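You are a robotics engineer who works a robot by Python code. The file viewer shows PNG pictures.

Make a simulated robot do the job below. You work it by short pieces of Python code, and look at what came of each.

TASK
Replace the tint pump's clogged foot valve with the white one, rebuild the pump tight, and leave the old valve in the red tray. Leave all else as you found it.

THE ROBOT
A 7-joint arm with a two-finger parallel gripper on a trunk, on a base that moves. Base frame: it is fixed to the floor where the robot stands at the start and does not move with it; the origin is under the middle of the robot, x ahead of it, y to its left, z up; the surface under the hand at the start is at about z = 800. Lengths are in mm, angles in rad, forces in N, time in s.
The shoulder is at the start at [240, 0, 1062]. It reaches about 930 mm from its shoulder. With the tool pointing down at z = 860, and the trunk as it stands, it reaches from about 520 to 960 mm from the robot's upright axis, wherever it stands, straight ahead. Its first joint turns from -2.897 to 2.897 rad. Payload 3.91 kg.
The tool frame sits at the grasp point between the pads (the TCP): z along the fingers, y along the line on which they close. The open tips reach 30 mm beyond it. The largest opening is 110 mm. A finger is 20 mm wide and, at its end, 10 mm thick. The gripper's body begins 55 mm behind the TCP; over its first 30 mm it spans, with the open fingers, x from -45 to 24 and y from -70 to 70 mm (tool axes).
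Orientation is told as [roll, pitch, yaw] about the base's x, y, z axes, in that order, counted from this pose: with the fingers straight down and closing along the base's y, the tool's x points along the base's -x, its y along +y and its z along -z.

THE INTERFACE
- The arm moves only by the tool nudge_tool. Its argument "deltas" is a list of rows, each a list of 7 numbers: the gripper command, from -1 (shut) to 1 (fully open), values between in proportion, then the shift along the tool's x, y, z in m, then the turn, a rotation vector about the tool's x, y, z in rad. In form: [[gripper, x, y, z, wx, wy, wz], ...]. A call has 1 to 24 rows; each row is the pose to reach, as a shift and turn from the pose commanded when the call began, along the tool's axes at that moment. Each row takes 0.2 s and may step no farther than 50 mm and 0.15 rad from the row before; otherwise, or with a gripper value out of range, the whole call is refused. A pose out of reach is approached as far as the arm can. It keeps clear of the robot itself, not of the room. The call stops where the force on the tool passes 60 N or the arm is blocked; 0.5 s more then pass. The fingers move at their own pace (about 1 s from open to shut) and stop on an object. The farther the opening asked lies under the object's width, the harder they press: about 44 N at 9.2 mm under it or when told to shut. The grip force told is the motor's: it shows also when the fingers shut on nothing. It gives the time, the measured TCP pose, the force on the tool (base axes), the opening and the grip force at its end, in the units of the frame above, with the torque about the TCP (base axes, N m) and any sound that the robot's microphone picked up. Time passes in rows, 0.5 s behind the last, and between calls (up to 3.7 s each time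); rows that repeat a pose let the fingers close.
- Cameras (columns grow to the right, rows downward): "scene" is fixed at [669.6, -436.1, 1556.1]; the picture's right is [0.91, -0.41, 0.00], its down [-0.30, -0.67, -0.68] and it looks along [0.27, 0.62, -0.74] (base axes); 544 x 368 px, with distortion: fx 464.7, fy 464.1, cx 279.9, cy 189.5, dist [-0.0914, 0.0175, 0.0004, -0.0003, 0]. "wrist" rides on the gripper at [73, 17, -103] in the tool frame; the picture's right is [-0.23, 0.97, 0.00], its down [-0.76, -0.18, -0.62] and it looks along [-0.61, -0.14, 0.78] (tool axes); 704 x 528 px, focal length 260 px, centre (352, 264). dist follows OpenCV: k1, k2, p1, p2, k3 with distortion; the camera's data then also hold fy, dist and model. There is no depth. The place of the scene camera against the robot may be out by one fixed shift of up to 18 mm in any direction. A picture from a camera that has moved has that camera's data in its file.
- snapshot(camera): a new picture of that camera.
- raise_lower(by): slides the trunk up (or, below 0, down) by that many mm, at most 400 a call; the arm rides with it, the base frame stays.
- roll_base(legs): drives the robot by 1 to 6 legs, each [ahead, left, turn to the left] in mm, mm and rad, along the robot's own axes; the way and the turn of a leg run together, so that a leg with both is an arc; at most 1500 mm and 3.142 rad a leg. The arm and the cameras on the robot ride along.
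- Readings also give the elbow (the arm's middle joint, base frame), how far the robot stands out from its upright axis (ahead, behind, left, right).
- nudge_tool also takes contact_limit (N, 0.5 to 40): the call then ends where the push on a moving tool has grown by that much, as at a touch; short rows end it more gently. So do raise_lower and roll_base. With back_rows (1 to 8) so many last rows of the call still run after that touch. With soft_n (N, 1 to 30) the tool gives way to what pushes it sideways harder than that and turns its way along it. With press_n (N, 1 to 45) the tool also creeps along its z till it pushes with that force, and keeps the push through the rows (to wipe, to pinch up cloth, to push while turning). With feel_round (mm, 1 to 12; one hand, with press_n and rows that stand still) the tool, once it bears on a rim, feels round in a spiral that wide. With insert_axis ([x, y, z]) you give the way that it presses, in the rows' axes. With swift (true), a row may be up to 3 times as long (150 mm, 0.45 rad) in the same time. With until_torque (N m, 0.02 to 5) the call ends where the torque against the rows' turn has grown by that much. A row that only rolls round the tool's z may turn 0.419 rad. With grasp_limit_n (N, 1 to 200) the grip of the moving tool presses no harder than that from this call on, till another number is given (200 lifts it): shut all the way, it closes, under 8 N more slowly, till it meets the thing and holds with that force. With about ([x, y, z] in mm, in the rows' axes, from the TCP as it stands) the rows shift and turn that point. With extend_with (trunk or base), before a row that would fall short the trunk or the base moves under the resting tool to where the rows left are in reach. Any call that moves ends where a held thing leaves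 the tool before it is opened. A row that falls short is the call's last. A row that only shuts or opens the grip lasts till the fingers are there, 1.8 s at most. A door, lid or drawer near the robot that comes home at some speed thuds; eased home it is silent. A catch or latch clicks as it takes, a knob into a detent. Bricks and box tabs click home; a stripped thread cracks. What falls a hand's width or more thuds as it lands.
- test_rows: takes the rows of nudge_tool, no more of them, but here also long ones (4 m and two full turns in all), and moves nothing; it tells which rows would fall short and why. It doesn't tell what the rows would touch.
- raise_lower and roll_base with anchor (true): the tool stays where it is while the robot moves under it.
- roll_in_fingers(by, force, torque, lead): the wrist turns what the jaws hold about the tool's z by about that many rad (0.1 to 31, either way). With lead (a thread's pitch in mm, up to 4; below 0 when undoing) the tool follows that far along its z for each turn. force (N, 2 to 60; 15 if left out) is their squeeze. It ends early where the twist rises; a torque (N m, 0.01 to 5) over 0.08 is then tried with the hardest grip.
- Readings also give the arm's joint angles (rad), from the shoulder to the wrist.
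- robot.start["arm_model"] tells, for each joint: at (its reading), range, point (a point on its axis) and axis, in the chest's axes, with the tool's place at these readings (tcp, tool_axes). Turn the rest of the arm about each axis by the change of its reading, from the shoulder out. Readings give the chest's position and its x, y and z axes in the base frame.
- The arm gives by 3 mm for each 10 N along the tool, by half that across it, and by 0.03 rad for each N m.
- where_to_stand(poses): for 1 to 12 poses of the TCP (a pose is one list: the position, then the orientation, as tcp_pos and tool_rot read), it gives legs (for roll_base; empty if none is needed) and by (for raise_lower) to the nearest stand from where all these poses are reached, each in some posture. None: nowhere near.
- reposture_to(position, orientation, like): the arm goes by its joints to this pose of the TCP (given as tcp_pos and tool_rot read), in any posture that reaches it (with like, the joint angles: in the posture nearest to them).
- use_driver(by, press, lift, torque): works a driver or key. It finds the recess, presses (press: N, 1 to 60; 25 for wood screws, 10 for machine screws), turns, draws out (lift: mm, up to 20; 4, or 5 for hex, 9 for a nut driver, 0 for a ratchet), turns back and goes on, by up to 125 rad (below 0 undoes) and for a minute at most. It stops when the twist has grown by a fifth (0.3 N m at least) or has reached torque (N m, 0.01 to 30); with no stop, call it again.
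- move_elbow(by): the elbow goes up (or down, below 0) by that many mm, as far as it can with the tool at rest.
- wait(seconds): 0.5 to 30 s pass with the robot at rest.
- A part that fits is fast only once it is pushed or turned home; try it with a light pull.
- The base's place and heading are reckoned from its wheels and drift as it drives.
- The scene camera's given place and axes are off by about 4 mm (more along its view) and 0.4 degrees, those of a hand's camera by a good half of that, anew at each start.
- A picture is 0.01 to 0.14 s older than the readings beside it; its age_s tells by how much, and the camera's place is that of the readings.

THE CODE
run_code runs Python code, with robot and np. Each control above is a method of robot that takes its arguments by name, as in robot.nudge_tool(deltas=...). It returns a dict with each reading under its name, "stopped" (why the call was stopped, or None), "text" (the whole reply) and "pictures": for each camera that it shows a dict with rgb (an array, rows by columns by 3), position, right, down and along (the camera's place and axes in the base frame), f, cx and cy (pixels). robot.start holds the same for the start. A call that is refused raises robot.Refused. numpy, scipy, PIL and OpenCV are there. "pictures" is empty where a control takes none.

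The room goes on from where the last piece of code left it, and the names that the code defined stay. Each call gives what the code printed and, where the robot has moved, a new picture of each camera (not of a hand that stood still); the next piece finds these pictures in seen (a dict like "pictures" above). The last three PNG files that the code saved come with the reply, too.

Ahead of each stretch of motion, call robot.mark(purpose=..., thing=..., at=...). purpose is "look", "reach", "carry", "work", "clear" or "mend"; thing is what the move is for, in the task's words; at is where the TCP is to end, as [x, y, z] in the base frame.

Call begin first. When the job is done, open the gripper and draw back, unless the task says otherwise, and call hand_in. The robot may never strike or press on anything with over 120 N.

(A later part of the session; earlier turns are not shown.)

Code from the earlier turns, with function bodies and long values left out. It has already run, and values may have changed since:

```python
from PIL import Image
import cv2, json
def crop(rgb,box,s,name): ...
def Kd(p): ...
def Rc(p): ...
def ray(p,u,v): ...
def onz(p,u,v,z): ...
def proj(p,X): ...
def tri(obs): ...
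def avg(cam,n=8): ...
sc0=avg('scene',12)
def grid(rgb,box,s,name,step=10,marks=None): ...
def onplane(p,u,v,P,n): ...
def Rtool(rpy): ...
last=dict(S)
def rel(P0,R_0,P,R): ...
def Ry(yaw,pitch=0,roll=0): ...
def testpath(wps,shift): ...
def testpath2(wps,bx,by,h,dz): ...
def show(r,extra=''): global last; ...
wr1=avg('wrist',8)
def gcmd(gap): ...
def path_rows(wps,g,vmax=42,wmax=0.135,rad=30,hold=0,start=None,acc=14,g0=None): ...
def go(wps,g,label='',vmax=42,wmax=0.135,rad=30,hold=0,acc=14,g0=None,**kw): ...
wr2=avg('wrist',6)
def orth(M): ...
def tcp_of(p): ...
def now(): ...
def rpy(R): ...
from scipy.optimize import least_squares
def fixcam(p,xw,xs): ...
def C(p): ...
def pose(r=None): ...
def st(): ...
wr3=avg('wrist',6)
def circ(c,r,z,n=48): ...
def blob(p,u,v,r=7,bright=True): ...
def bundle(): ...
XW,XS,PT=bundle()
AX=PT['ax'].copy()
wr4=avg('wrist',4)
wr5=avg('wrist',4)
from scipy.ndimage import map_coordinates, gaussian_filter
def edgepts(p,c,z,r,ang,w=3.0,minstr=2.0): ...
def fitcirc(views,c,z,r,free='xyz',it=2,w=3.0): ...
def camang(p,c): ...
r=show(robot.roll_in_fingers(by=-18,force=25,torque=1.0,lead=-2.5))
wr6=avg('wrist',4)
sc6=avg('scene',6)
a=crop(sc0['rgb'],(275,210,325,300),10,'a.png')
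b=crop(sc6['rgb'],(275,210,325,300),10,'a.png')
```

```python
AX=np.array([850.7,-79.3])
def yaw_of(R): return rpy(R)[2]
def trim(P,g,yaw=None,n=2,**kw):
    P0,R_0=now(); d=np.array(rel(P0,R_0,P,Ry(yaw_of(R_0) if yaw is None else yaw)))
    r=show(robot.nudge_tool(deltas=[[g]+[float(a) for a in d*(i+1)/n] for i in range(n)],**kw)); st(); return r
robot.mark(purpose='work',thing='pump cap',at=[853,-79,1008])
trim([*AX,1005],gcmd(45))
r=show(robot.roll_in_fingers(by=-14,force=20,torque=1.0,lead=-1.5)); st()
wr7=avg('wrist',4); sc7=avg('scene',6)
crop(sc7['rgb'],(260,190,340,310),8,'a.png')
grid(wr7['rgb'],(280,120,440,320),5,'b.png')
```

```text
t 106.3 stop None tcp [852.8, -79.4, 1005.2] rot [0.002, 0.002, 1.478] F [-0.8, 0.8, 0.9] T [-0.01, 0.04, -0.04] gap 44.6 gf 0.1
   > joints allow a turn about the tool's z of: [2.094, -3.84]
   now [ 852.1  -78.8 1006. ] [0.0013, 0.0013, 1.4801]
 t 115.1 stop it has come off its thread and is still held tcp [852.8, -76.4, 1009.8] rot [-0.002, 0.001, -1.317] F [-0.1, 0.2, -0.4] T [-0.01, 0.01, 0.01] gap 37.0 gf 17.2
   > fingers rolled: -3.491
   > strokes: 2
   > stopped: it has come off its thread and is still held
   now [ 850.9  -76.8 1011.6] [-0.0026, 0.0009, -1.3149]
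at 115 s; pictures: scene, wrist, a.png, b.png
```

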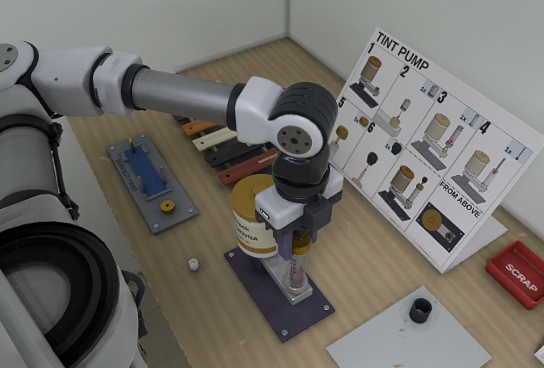

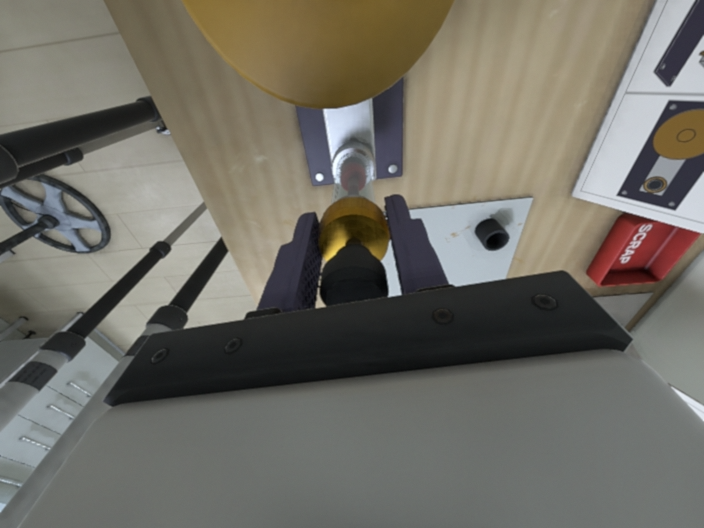

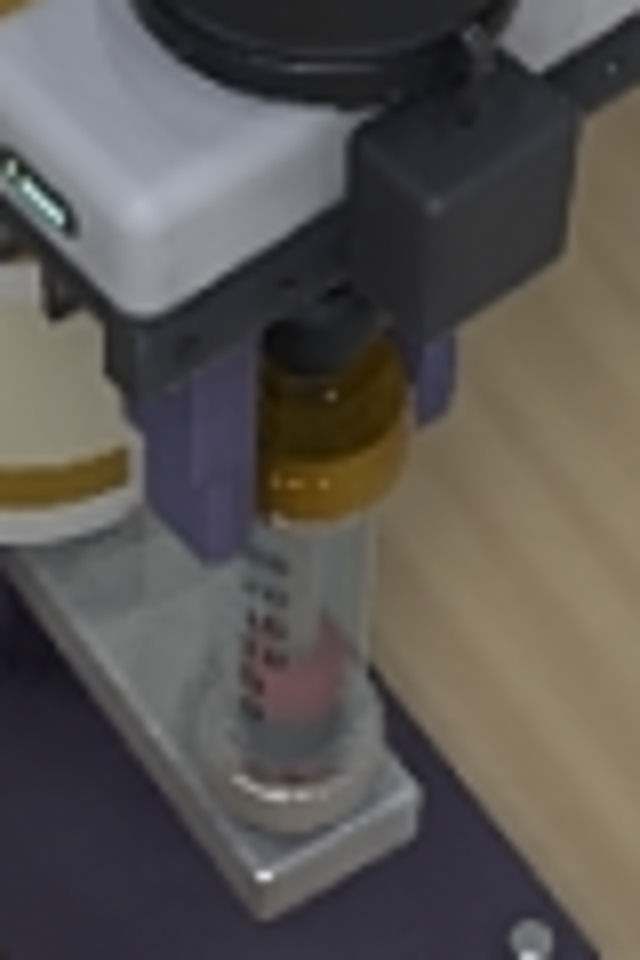

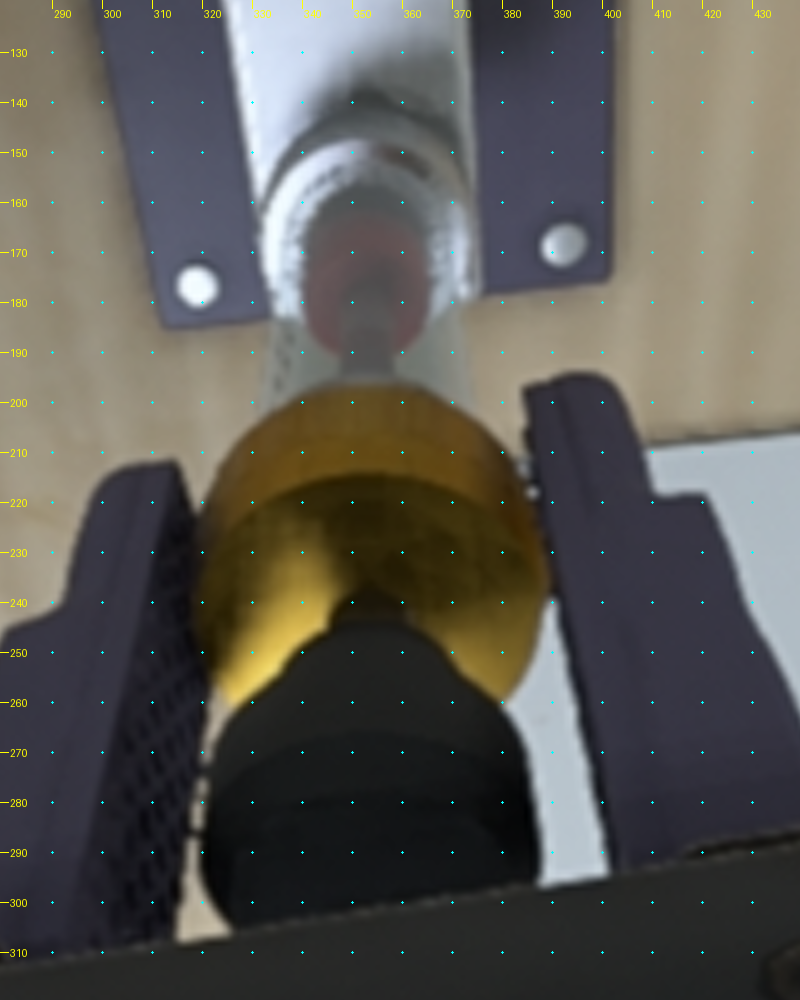

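```python
print(last['joint angles'])
a0=camang(wr7,AX); print(fitcirc([(wr7,a0+np.linspace(-1.7,1.7,40))],[850.7,-78],1007,17.2,'xyz')[:2])
a0=camang(sc7,AX); print(fitcirc([(sc7,a0+np.linspace(-0.7,0.9,20))],AX,990,18.3,'z')[:2])
prof=[(1042,11),(1039,14),(1032,14),(1018,8),(915,10),(903,10),(872,18.5),(886,18.5)]
m=np.vstack([circ(AX,r_,z_,24) for z_,r_ in prof])
grid(sc0['rgb'],(275,208,325,305),12,'a.png',marks=proj(C(sc0),m))
grid(wr1['rgb'],(60,150,200,260),9,'b.png',marks=proj(C(wr1),m))
grid(wr6['rgb'],(300,130,410,320),7,'c.png',marks=proj(C(wr6),m))
```

```text
[-1.337, 1.703, 1.436, 2.416, 1.384, 1.56, -2.553]
(array([ 851.4,  -76. , 1009.1,   17.2]), 0.19)
(array([850.7, -79.3, 991.1,  18.3]), 0.19)
at 115 s; pictures: a.png, b.png, c.png
```

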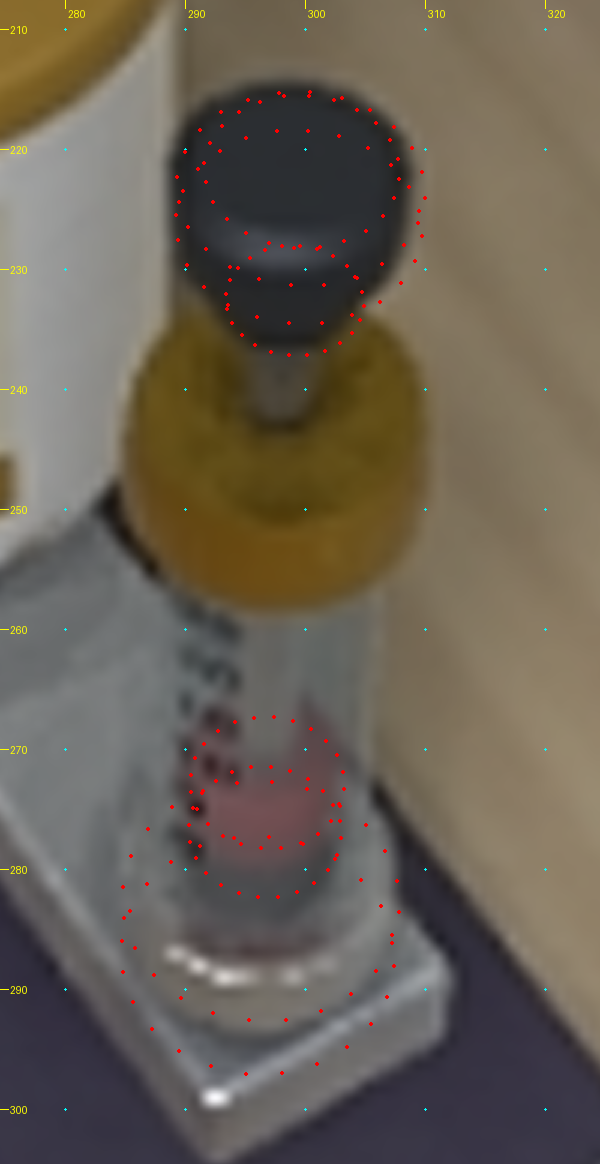

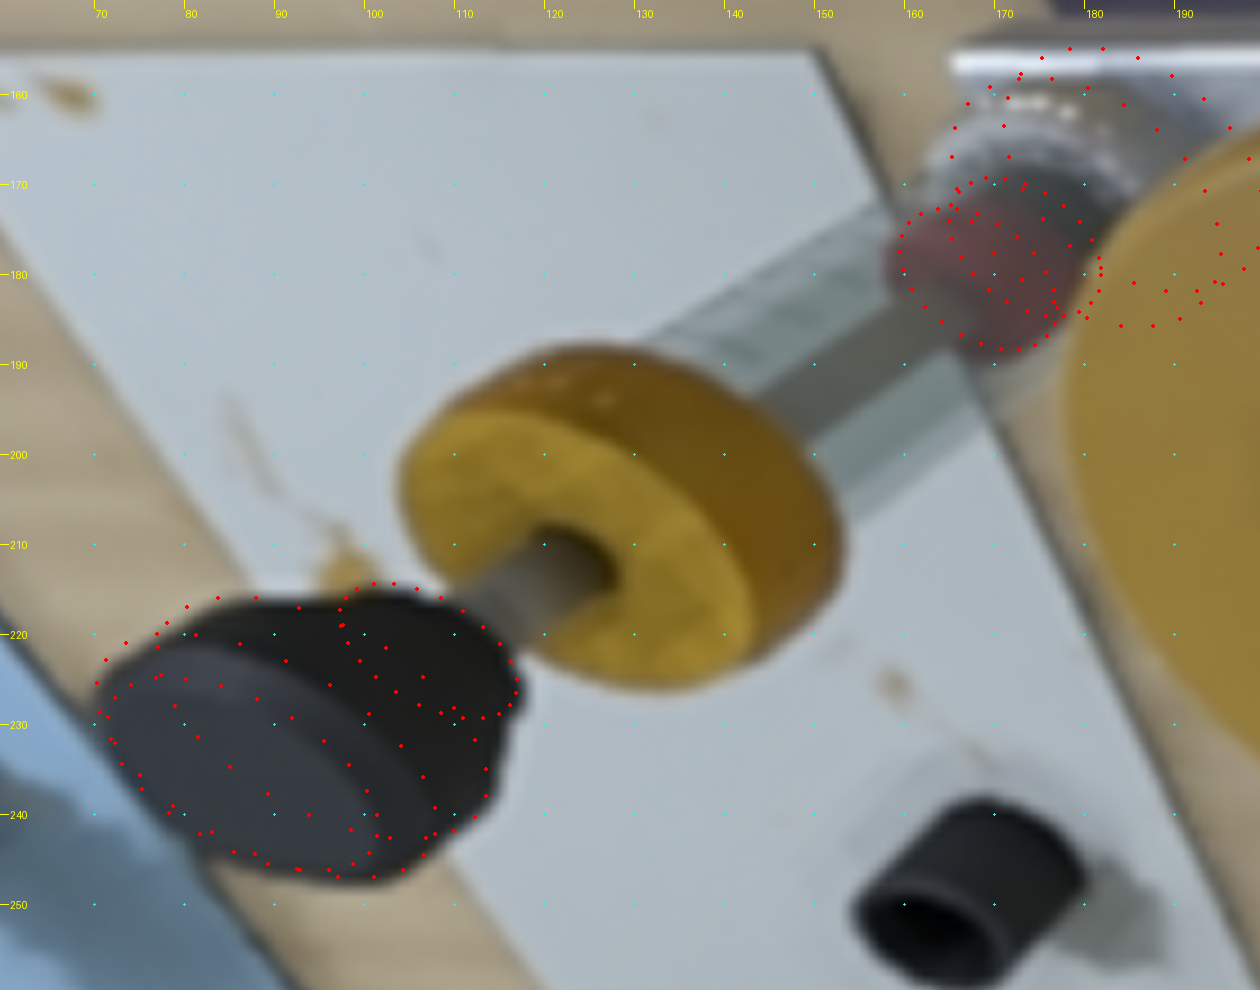

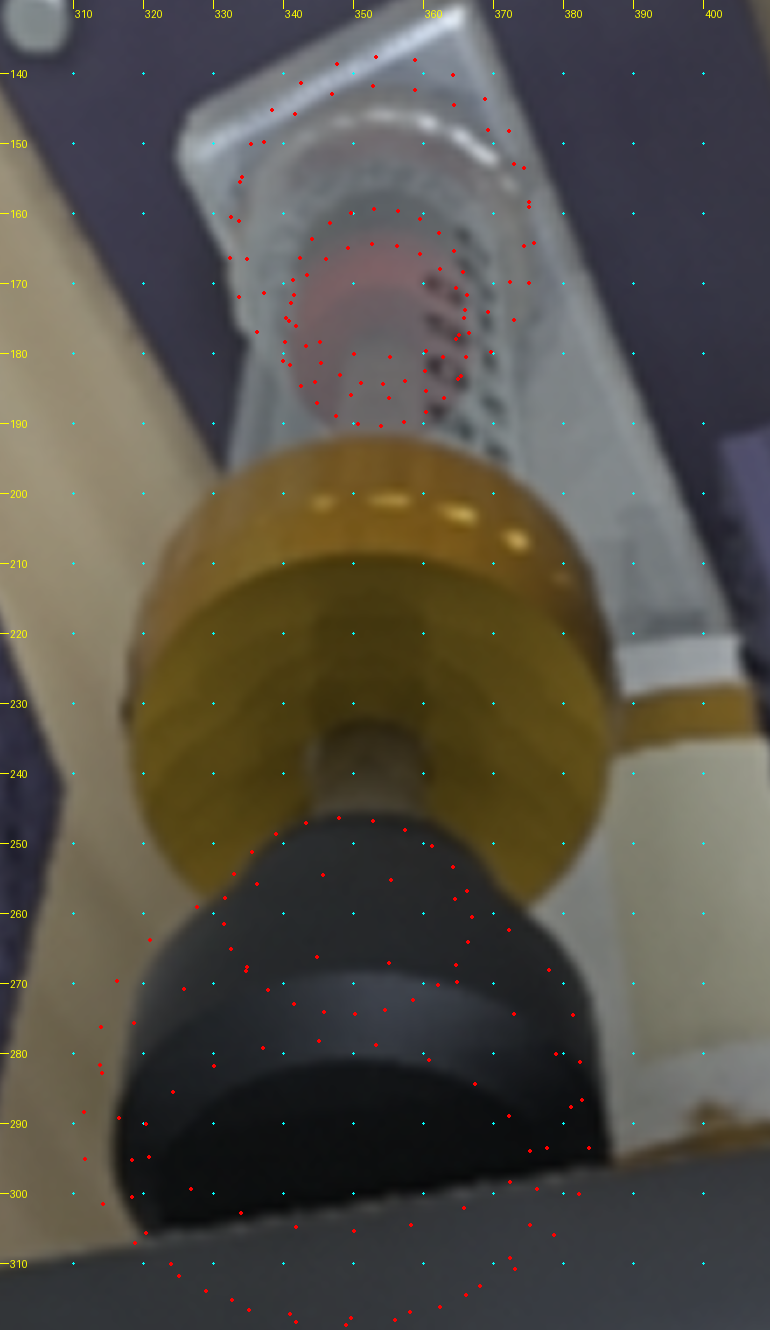

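```python
robot.mark(purpose='carry',thing='pump cap',at=[853,-78.5,1004])
P0,R_0=now(); d=np.array(rel(P0,R_0,P0+[-0.2,-1.8,-6],R_0))
r=show(robot.nudge_tool(deltas=[[-1]+list(d*k) for k in (0.35,0.7,1)],contact_limit=3,grasp_limit_n=20)); st()
robot.mark(purpose='reach',thing='plunger knob',at=[853,-79,1046])
P0,R_0=now(); y0=yaw_of(R_0)
rows=[[gcmd(48),0,0,0,0,0,0]]+path_rows([([*AX,1046],Ry(y0-0.5))],gcmd(48),vmax=15,acc=8,start=(P0,R_0))
r=show(robot.nudge_tool(deltas=rows)); st()
wr8=avg('wrist',4); sc8=avg('scene',6)
grid(wr8['rgb'],(280,120,440,320),5,'b.png',marks=proj(C(wr8),np.vstack([circ(AX,11,1043,24),circ(AX,14,1039,24),circ(AX,17.2,1001,24)])))
a0=camang(sc8,AX); print(fitcirc([(sc8,a0+np.linspace(-0.7,0.9,20))],AX,986,18.3,'z')[:2])
```

```text
t 116.5 stop stopped in row 3: the force on the tool changed by as much as was asked; the commanded pose now lies on the row's line, as far along as the tool got tcp [852.5, -77.2, 1005.9] rot [0.001, 0.006, -1.316] F [0.7, 3.6, 0.2] T [0.01, 0.0, 0.05] gap 36.9 gf 22.0
   > joints allow a turn about the tool's z of: [5.585, -0.349]
   > stopped in row 3: the force on the tool changed by as much as was asked; the commanded pose now lies on the row's line, as far along as the tool got
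   now [ 850.6  -78.2 1006.2] [0.0026, 0.0038, -1.3148]
 t 118.5 stop None tcp [852.0, -77.7, 1046.2] rot [0.0, -0.001, -1.821] F [-0.5, 0.3, 1.0] T [0.02, 0.0, -0.02] gap 47.5 gf 0.1
   > joints allow a turn about the tool's z of: [5.061, -1.047]
   now [ 849.5  -78.6 1046.2] [0.0008, -0.0041, -1.8195]
(array([850.7, -79.3, 986.1,  18.3]), 0.32)
at 118 s; pictures: scene, wrist, b.png
```

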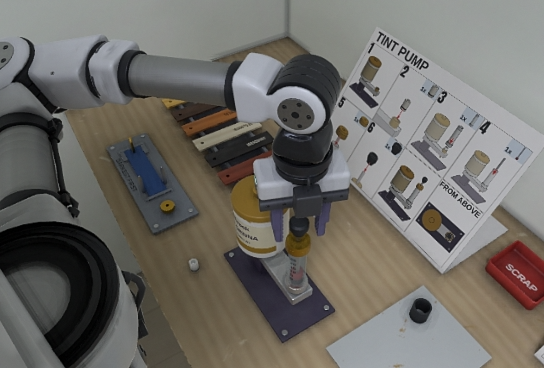

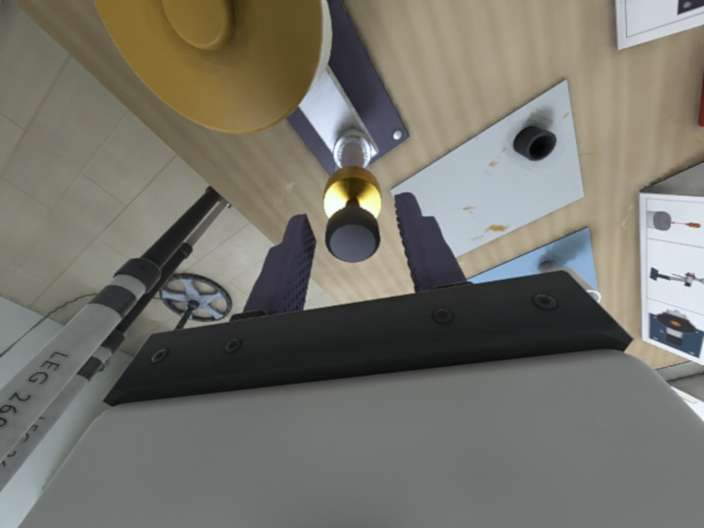

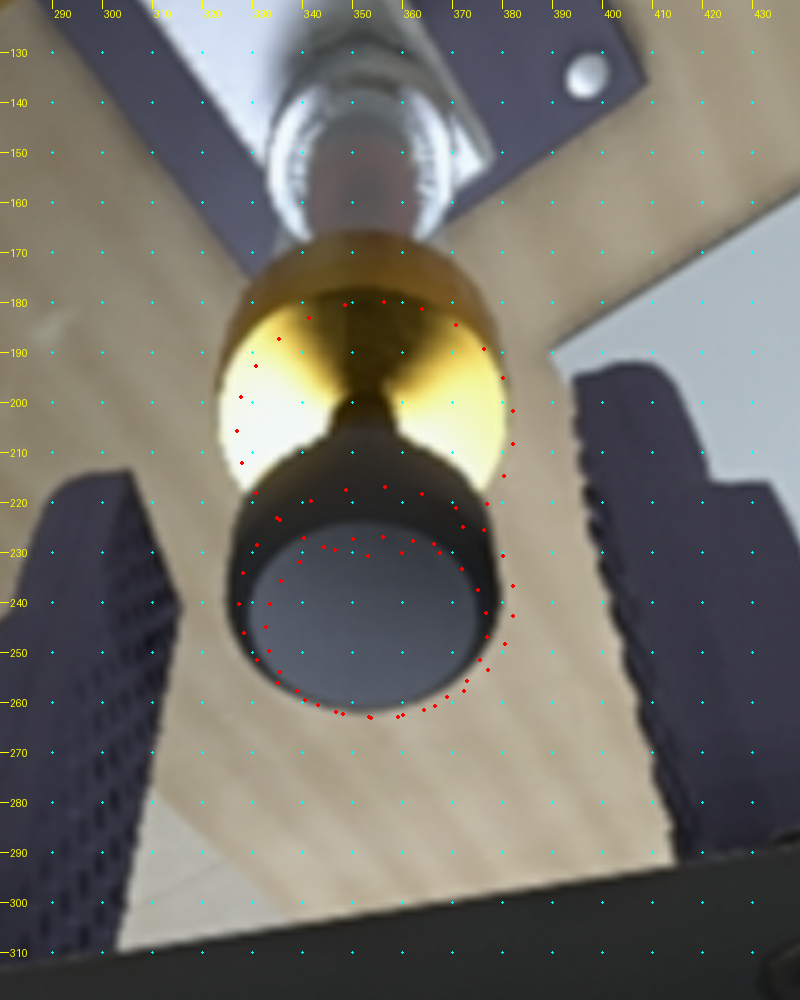

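```python
def intool(p,X):
    P,R=tcp_of(p); return R.T@(np.array(X)-P)
x,e,E=fitcirc([(wr8,np.linspace(0,6.28,40))],[849.5,-78.5],1043,11.6,'xyr'); print(x,e,intool(wr8,x[:3]))
robot.mark(purpose='reach',thing='plunger knob',at=[852,-78,1046])
r=show(robot.nudge_tool(deltas=[[-1,0,0,0,0,0,0]],grasp_limit_n=40)); Pk,Rk=st()
wr9=avg('wrist',3)
robot.mark(purpose='work',thing='plunger',at=[852,-78,1086])
r=show(robot.nudge_tool(deltas=[[-1,0,0,-z/1000,0,0,0] for z in (3,8,15,24,33,40)],contact_limit=25)); st()
sc9=avg('scene',4); crop(sc9['rgb'],(260,170,340,310),8,'a.png')
```

```text
[ 850.   -77.8 1043.    11.5] 0.22 [0.9 0.2 3.2]
 t 119.5 stop None tcp [852.0, -77.6, 1046.2] rot [0.0, -0.001, -1.821] F [0.8, -0.4, 0.3] T [0.03, -0.01, -0.03] gap 26.8 gf 43.9
   > mean force: [-0.19, -0.03, 0.17]
   > joints allow a turn about the tool's z of: [5.061, -1.047]
   now [ 849.5  -78.5 1046.2] [0.0006, -0.0042, -1.8196]
 t 121.5 stop None tcp [852.5, -78.3, 1085.5] rot [0.0, -0.003, -1.821] F [0.9, 0.7, -0.6] T [0.0, 0.02, 0.01] gap 26.8 gf 44.1
   > joints allow a turn about the tool's z of: [5.061, -1.047]
   now [ 849.9  -79.  1084.1] [0.0008, -0.0037, -1.8187]
at 122 s; pictures: scene, wrist, a.png
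```

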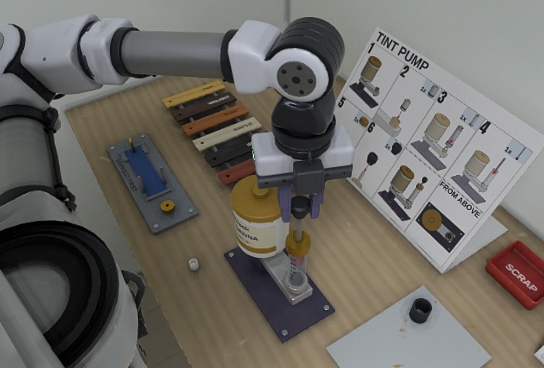

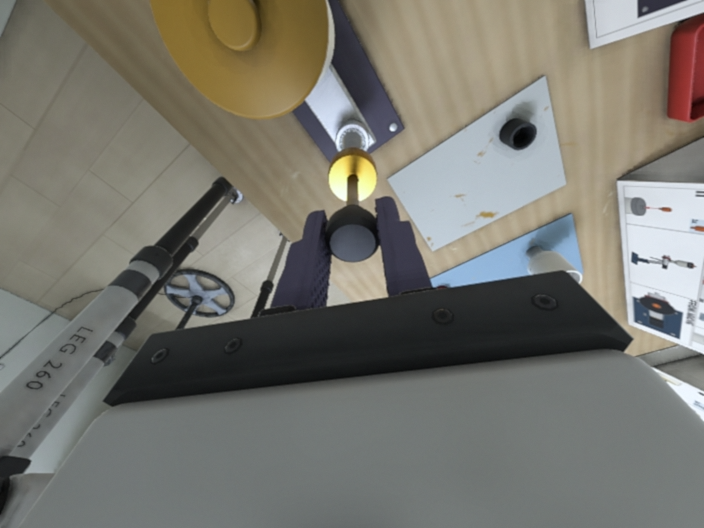

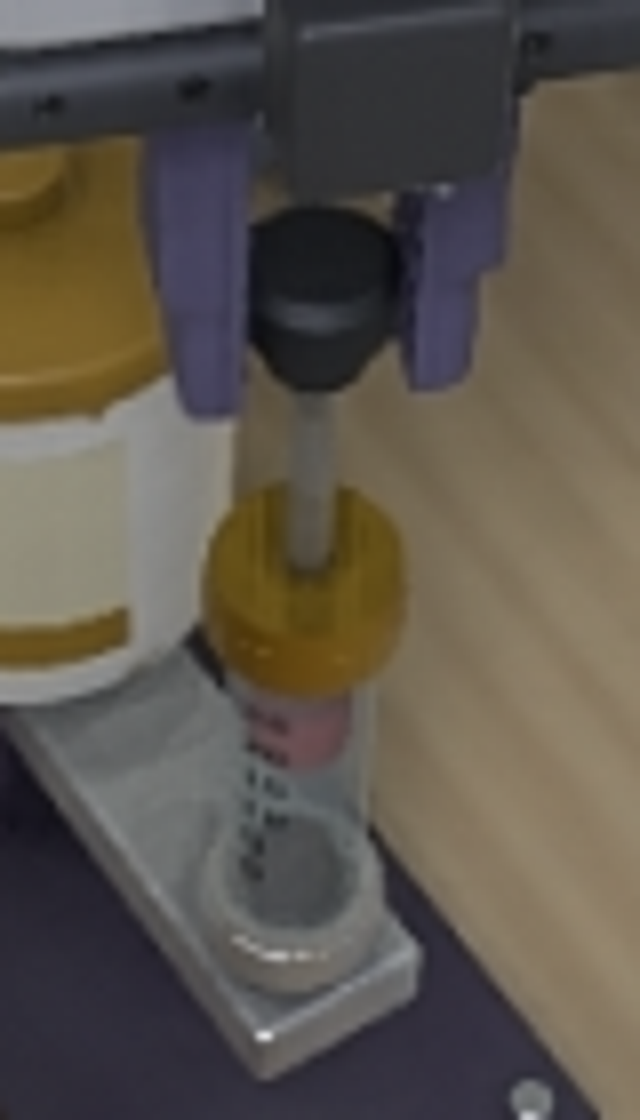

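```python
robot.mark(purpose='work',thing='plunger',at=[852,-78,1160])
r=show(robot.nudge_tool(deltas=[[-1,0,0,-z/1000,0,0,0] for z in (8,18,28,36,44,52,62,75)],contact_limit=15)); st()
wr10=avg('wrist',4); sc10=avg('scene',8); grid(sc10['rgb'],(265,140,340,305),7,'a.png')
grid(wr10['rgb'],(300,100,410,280),6,'b.png')
```

```text
t 124.9 stop None tcp [852.5, -78.5, 1160.3] rot [0.0, -0.001, -1.821] F [-0.7, -0.8, 0.4] T [0.01, -0.04, 0.02] gap 26.8 gf 44.6
   > joints allow a turn about the tool's z of: [5.061, -0.524]
   > heard: pop
   now [ 851.4  -79.  1159.2] [-0.0015, -0.0034, -1.8185]
at 125 s; pictures: scene, wrist, a.png, b.png
```

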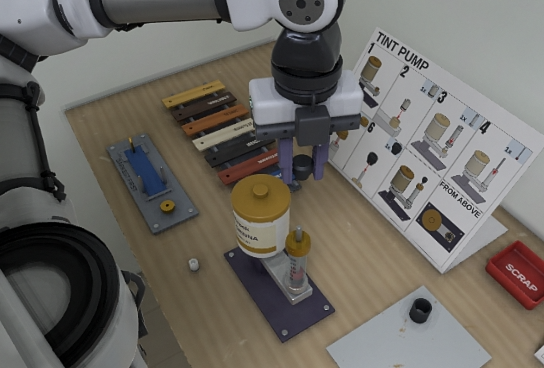

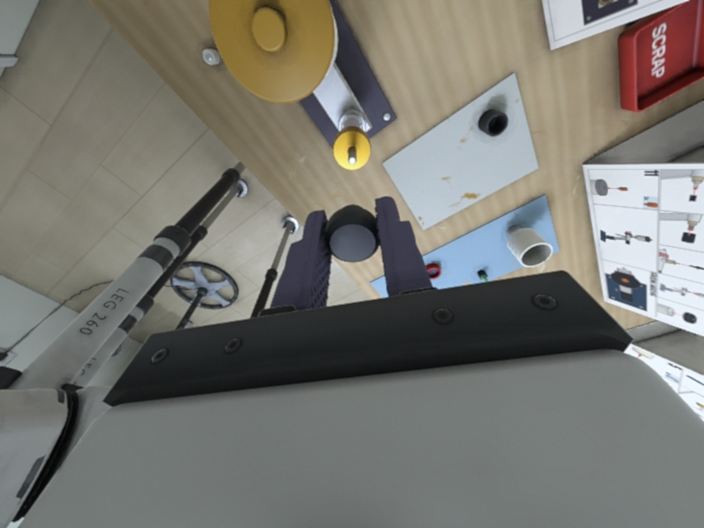

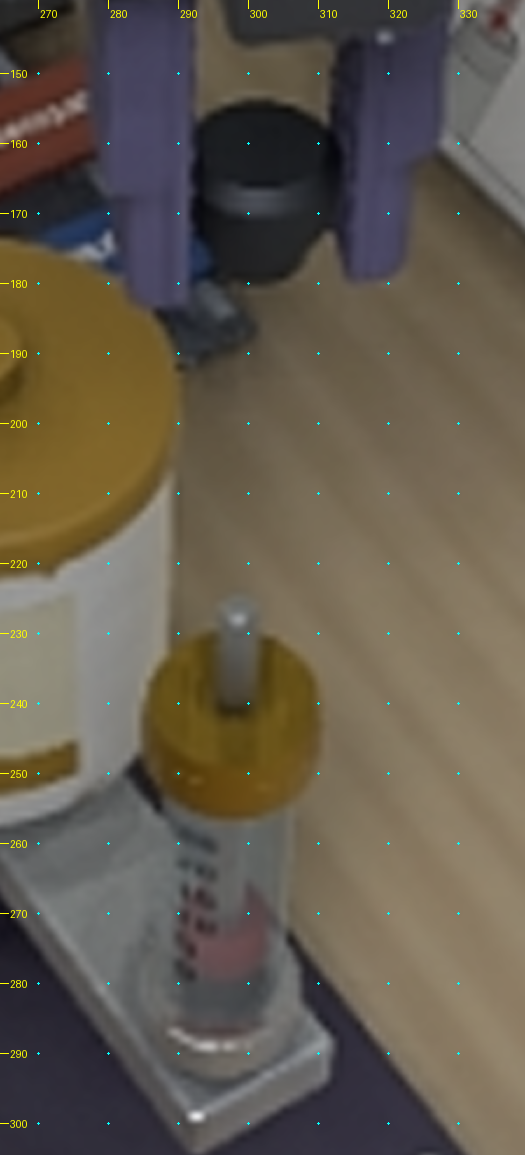

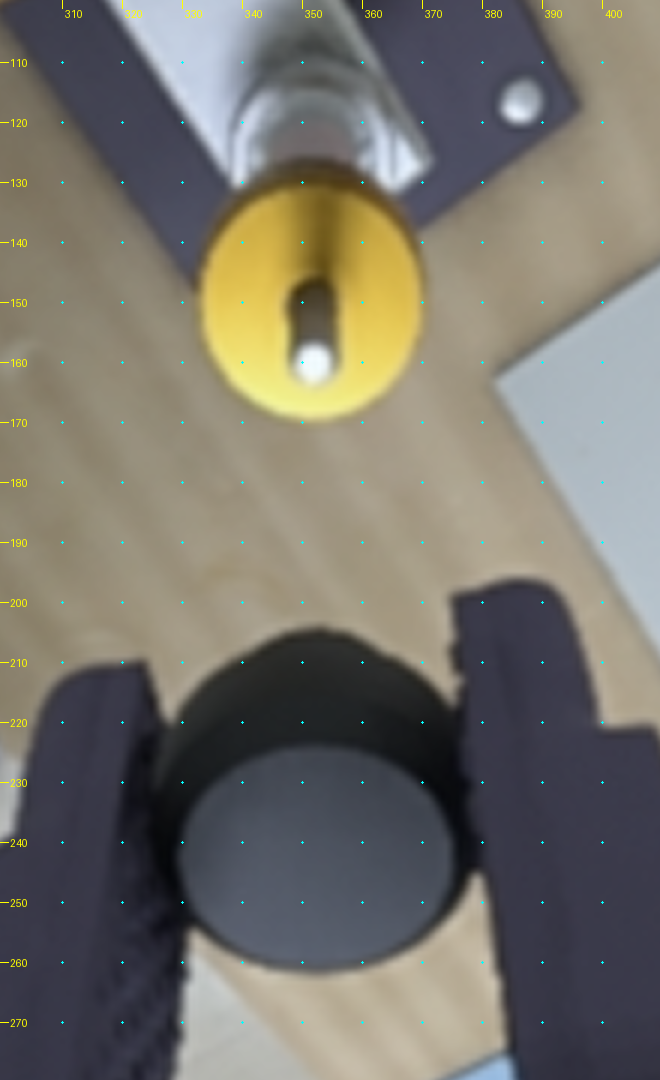

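```python
KN=np.array([1055.,-252.])
def unw(y,ref): return y+2*np.pi*np.round((ref-y)/(2*np.pi))
robot.mark(purpose='carry',thing='plunger knob',at=[1057,-252,840])
wps=[([960,-175,1120],Ry(4.0)),([*KN,960],Ry(3.45)),([*KN,853],Ry(3.45))]
rows=path_rows(wps,-1,rad=60); print(len(rows),robot.test_rows(deltas=rows)['text'])
r=show(robot.nudge_tool(deltas=rows)); st(); print(r['joint angles'],r['elbow'])
r=show(robot.nudge_tool(deltas=[[-1,0,0,z/1000,0,0,0] for z in (4,8,10,12,14,16,18,20)],contact_limit=3)); st()
wr11=avg('wrist',4); grid(wr11['rgb'],(280,150,430,290),6,'b.png')
```

```text
13 every row is in reach
 t 127.8 stop None tcp [1057.5, -250.5, 854.4] rot [0.0, 0.0, -2.83] F [0.5, -0.4, -0.4] T [0.0, -0.01, 0.0] gap 26.8 gf 44.0
   > joints allow a turn about the tool's z of: [4.189, -1.745]
   now [1055.  -252.1  854.9] [0.0005, -0.0006, -2.8292]
[-0.48, 1.545, 1.806, 1.82, 1.658, 1.349, -1.306] [836.4, 21.7, 1141.0]
 t 129.8 stop None tcp [1057.1, -251.7, 835.4] rot [0.0, -0.001, -2.83] F [0.8, -0.7, -0.1] T [-0.01, 0.01, -0.03] gap 26.8 gf 43.9
   > joints allow a turn about the tool's z of: [4.189, -1.745]
   now [1054.9 -252.1  833.7] [-0.0012, -0.0005, -2.8296]
at 130 s; pictures: scene, wrist, b.png
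```

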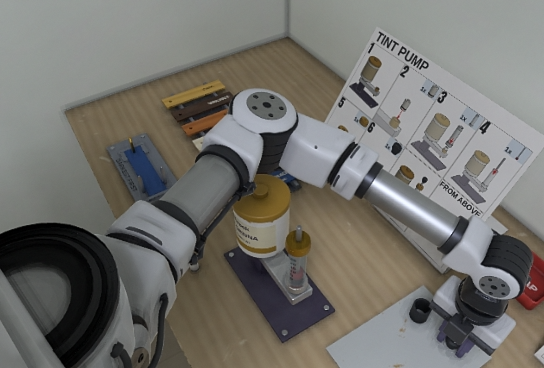

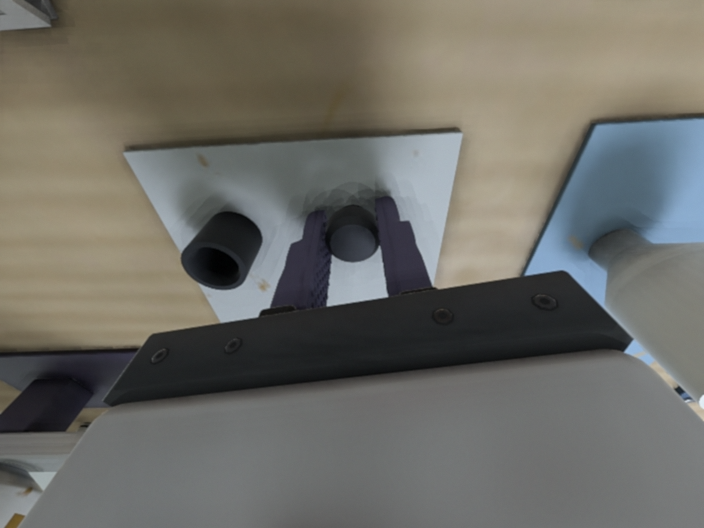

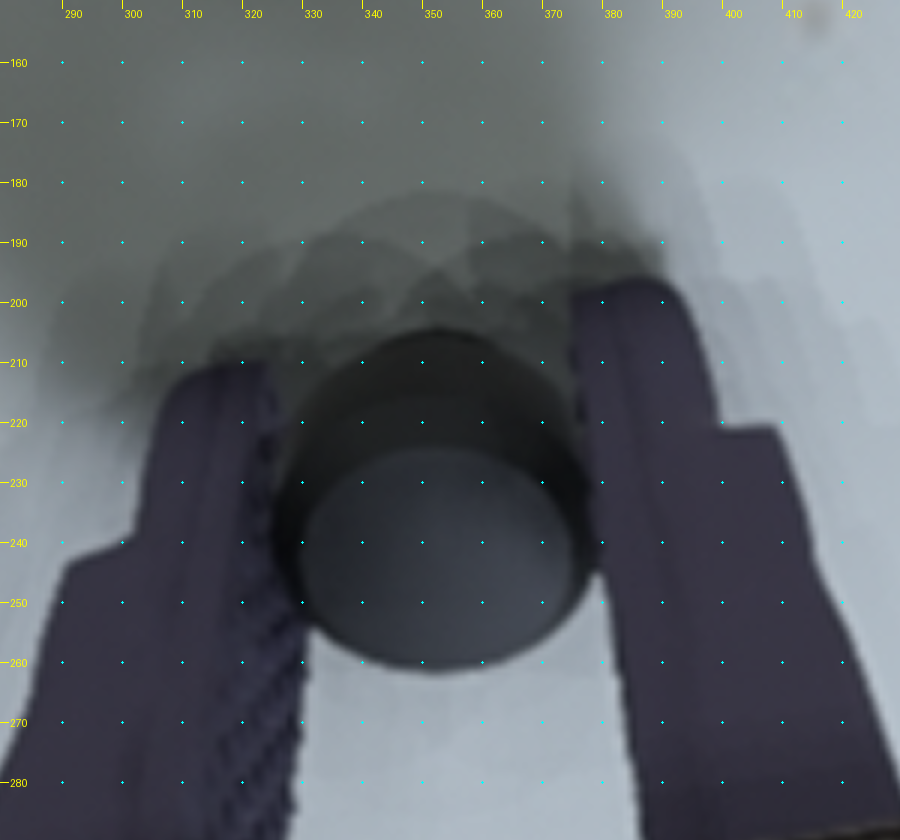

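```python
r=show(robot.nudge_tool(deltas=[[-1,0,0,z/1000,0,0,0] for z in (1.5,3,4.5,6,7.5,9)],contact_limit=3)); st()
wr12=avg('wrist',4); sc12=avg('scene',4)
grid(wr12['rgb'],(110,110,480,300),3.8,'b.png')
```

```text
t 130.9 stop stopped in row 3: the force on the tool changed by as much as was asked; the commanded pose now lies on the row's line, as far along as the tool got tcp [1058.0, -252.0, 834.1] rot [0.0, 0.0, -2.83] F [-0.5, -1.2, 0.3] T [-0.06, 0.01, 0.03] gap 26.8 gf 43.8
   > joints allow a turn about the tool's z of: [4.189, -1.745]
   > stopped in row 3: the force on the tool changed by as much as was asked; the commanded pose now lies on the row's line, as far along as the tool got
   now [1055.5 -251.9  833.2] [0.0015, -0.0002, -2.8284]
at 131 s; pictures: scene, wrist, b.png
```

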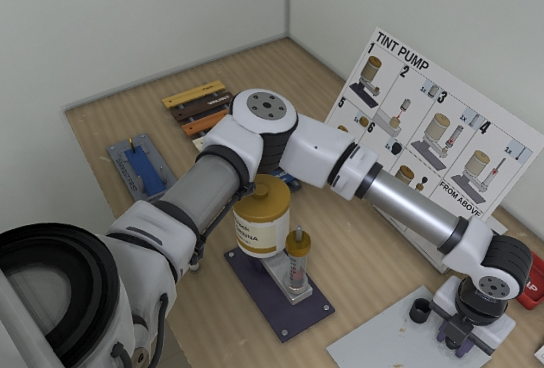

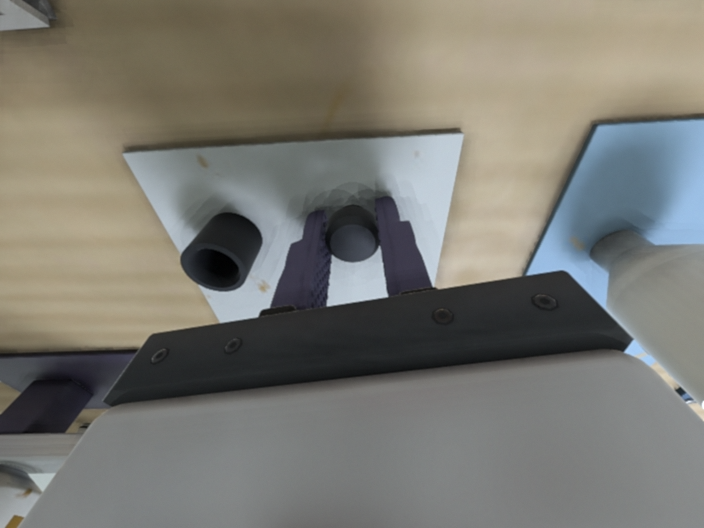

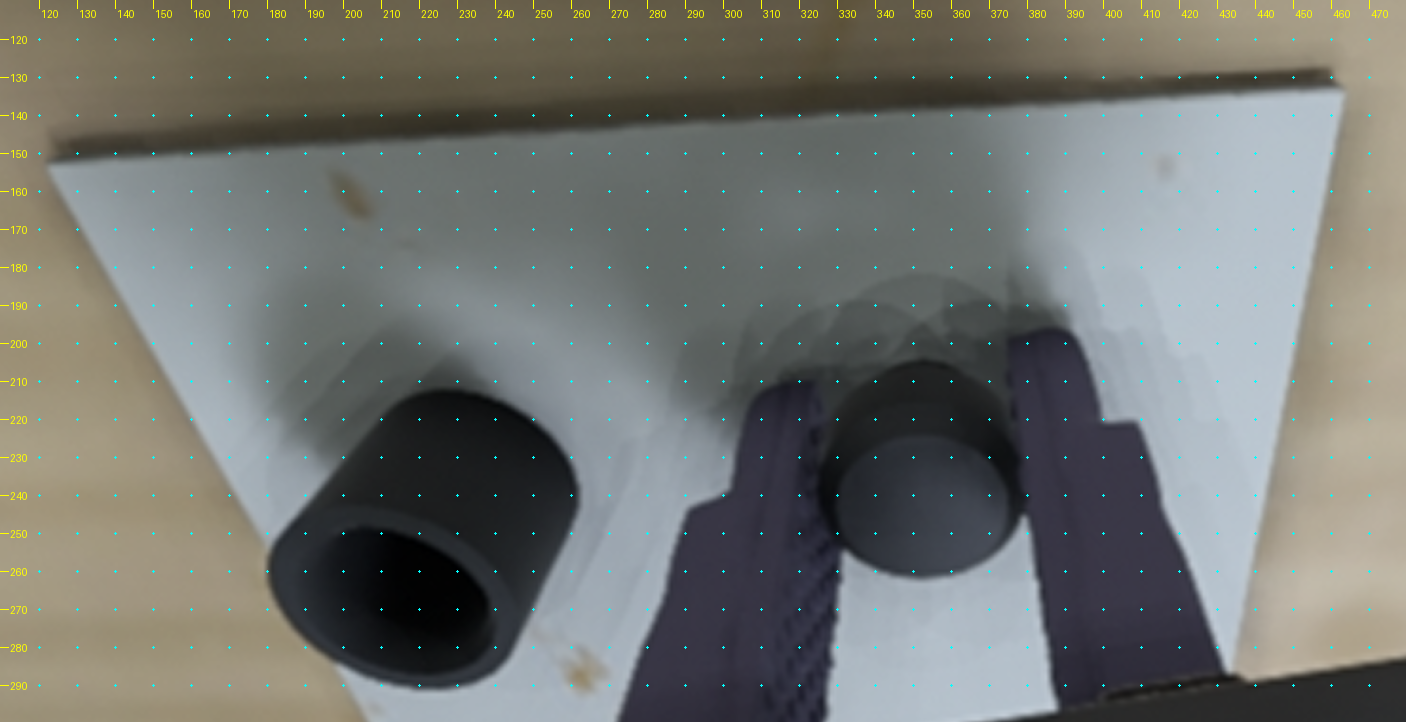

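```python
robot.mark(purpose='clear',thing='plunger knob',at=[1057,-252,880])
Pknob,Rknob=now(); rknob=last
r=show(robot.nudge_tool(deltas=[[gcmd(33),0,0,0,0,0,0],[gcmd(42),0,0,-0.001,0,0,0],[gcmd(46),0,0,-0.012,0,0,0],[gcmd(48),0,0,-0.035,0,0,0]])); st()
wr13=avg('wrist',4)
robot.mark(purpose='reach',thing='pump cap',at=[853,-79,1075])
wps=[([*KN,960],Ry(3.45)),([950,-170,1085],Ry(2.8)),([*AX,1085],Ry(2.2)),([*AX,1066],Ry(2.2))]
r=go(wps,gcmd(50),rad=40); st(); print(r['joint angles'],r['elbow'])
wr14=avg('wrist',4); sc14=avg('scene',6)
grid(wr13['rgb'],(280,130,430,290),5,'a.png'); grid(wr14['rgb'],(290,100,420,260),6,'b.png')
```

```text
t 133.0 stop None tcp [1056.6, -250.8, 868.6] rot [0.0, 0.0, -2.828] F [-0.9, 0.2, -0.5] T [0.0, -0.01, -0.01] gap 50.6 gf 0.0
   > joints allow a turn about the tool's z of: [4.189, -1.92]
   now [1054.2 -252.6  870. ] [-0.0013, 0.0027, -2.8277]
 t 136.1 stop None tcp [854.4, -76.6, 1064.4] rot [0.008, 0.0, 2.197] F [0.2, -1.1, 1.7] T [0.02, -0.01, 0.02] gap 50.6 gf 0.1
   > joints allow a turn about the tool's z of: [2.793, -1.92]
   now [ 851.3  -76.5 1065.2] [0.0051, -0.0031, 2.1961]
[-1.318, 1.695, 1.267, 2.367, 1.258, 1.691, 0.215] [565.1, 139.1, 1216.5]
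at 136 s; pictures: scene, wrist, a.png, b.png
```

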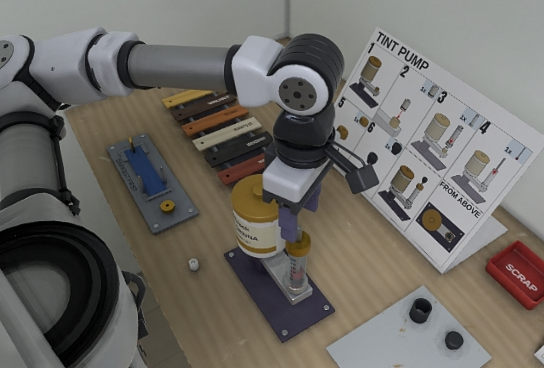

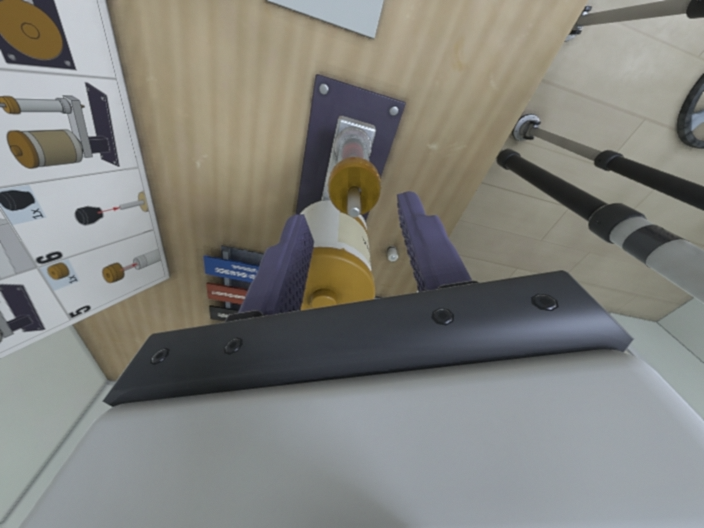

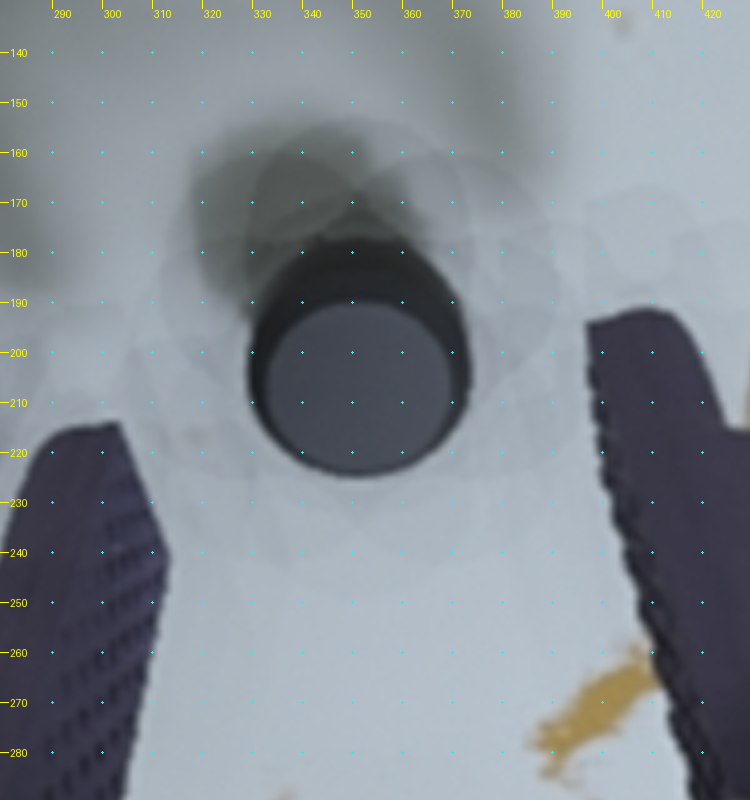

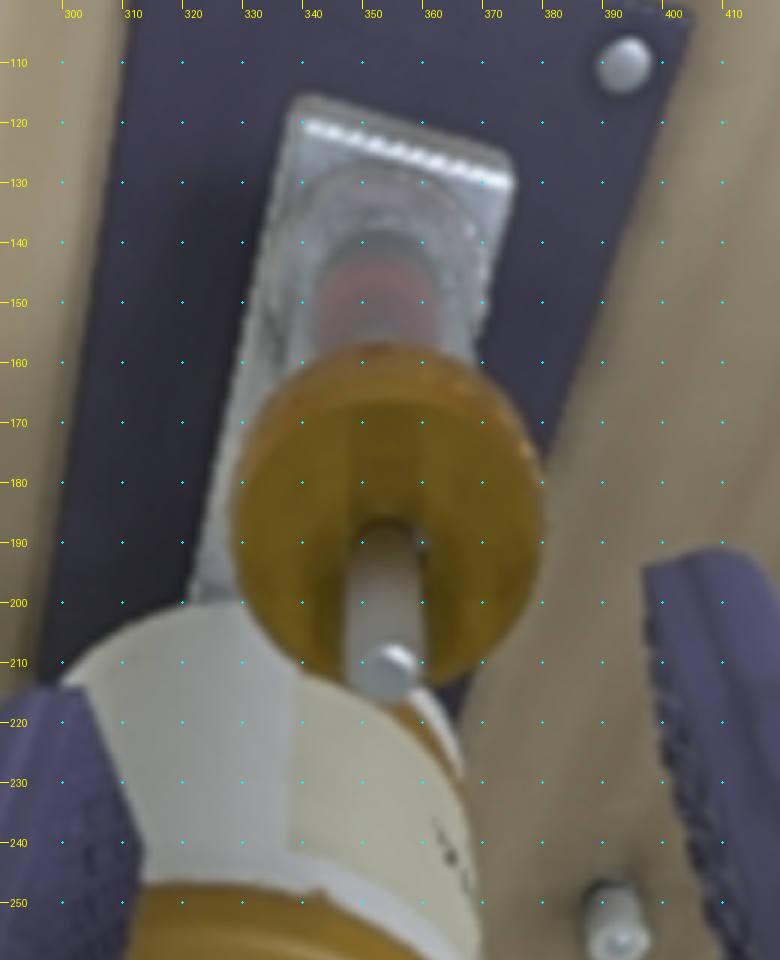

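```python
def screw(p,X,rmm=4.5):
    q=C(p); u,v=proj(q,X)[0]; dep=(np.array(X)-q['position'])@q['along']
    if not(12<u<690 and 12<v<500) or dep<0: return None
    g=p['rgb'].astype(float)[...,1]
    r=int(np.ceil(rmm*1.6*np.linalg.norm(np.array(X)-q['position'])/dep**2*q['f']))+1
    for it in range(3):
        u0,v0=int(round(u)),int(round(v)); w=g[v0-r:v0+r+1,u0-r:u0+r+1]; yy,xx=np.mgrid[-r:r+1,-r:r+1]
        big=cv2.resize(w,None,fx=4,fy=4,interpolation=cv2.INTER_CUBIC); b=np.percentile(w,25); f=np.median(w[r-1:r+2,r-1:r+2]); f=min(f,np.percentile(w[(xx**2+yy**2)<(r/2.2)**2],35))
        if f-b<12: 
            f=np.percentile(w,90)
        n,lab,stt,cen=cv2.connectedComponentsWithStats((big>(b+f)/2).astype(np.uint8))
        if n<2: return None
        k=1+np.argmin(np.linalg.norm(cen[1:]-big.shape[0]/2,axis=1)+1000*(stt[1:,4]<60)); u,v=u0-r+(cen[k]+0.5)/4-0.5
    return u,v
WR=dict(wr1=wr1,wr2=wr2,wr3=wr3,wr4=wr4,wr5=wr5,wr6=wr6,wr7=wr7,wr8=wr8,wr10=wr10,wr14=wr14)
tiles=[];DET={}
for nm in('psB','psC'):
    row=[]
    for k,p in WR.items():
        d=screw(p,PT[nm]); DET[nm,k]=d
        if d is None: row.append(np.zeros((140,140,3),np.uint8)); continue
        M=np.array([[5,0,70-5*d[0]],[0,5,70-5*d[1]]]); t=cv2.warpAffine(p['rgb'],M,(140,140),flags=cv2.INTER_CUBIC); cv2.circle(t,(70,70),2,(255,0,0),-1); cv2.putText(t,k,(2,12),0,0.5,(255,255,0)); row.append(t)
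    tiles.append(np.hstack(row))
Image.fromarray(np.vstack(tiles)).save('a.png')
grid(wr8['rgb'],(370,60,600,270),5,'b.png')
```

```text
at 136 s; pictures: a.png, b.png
```

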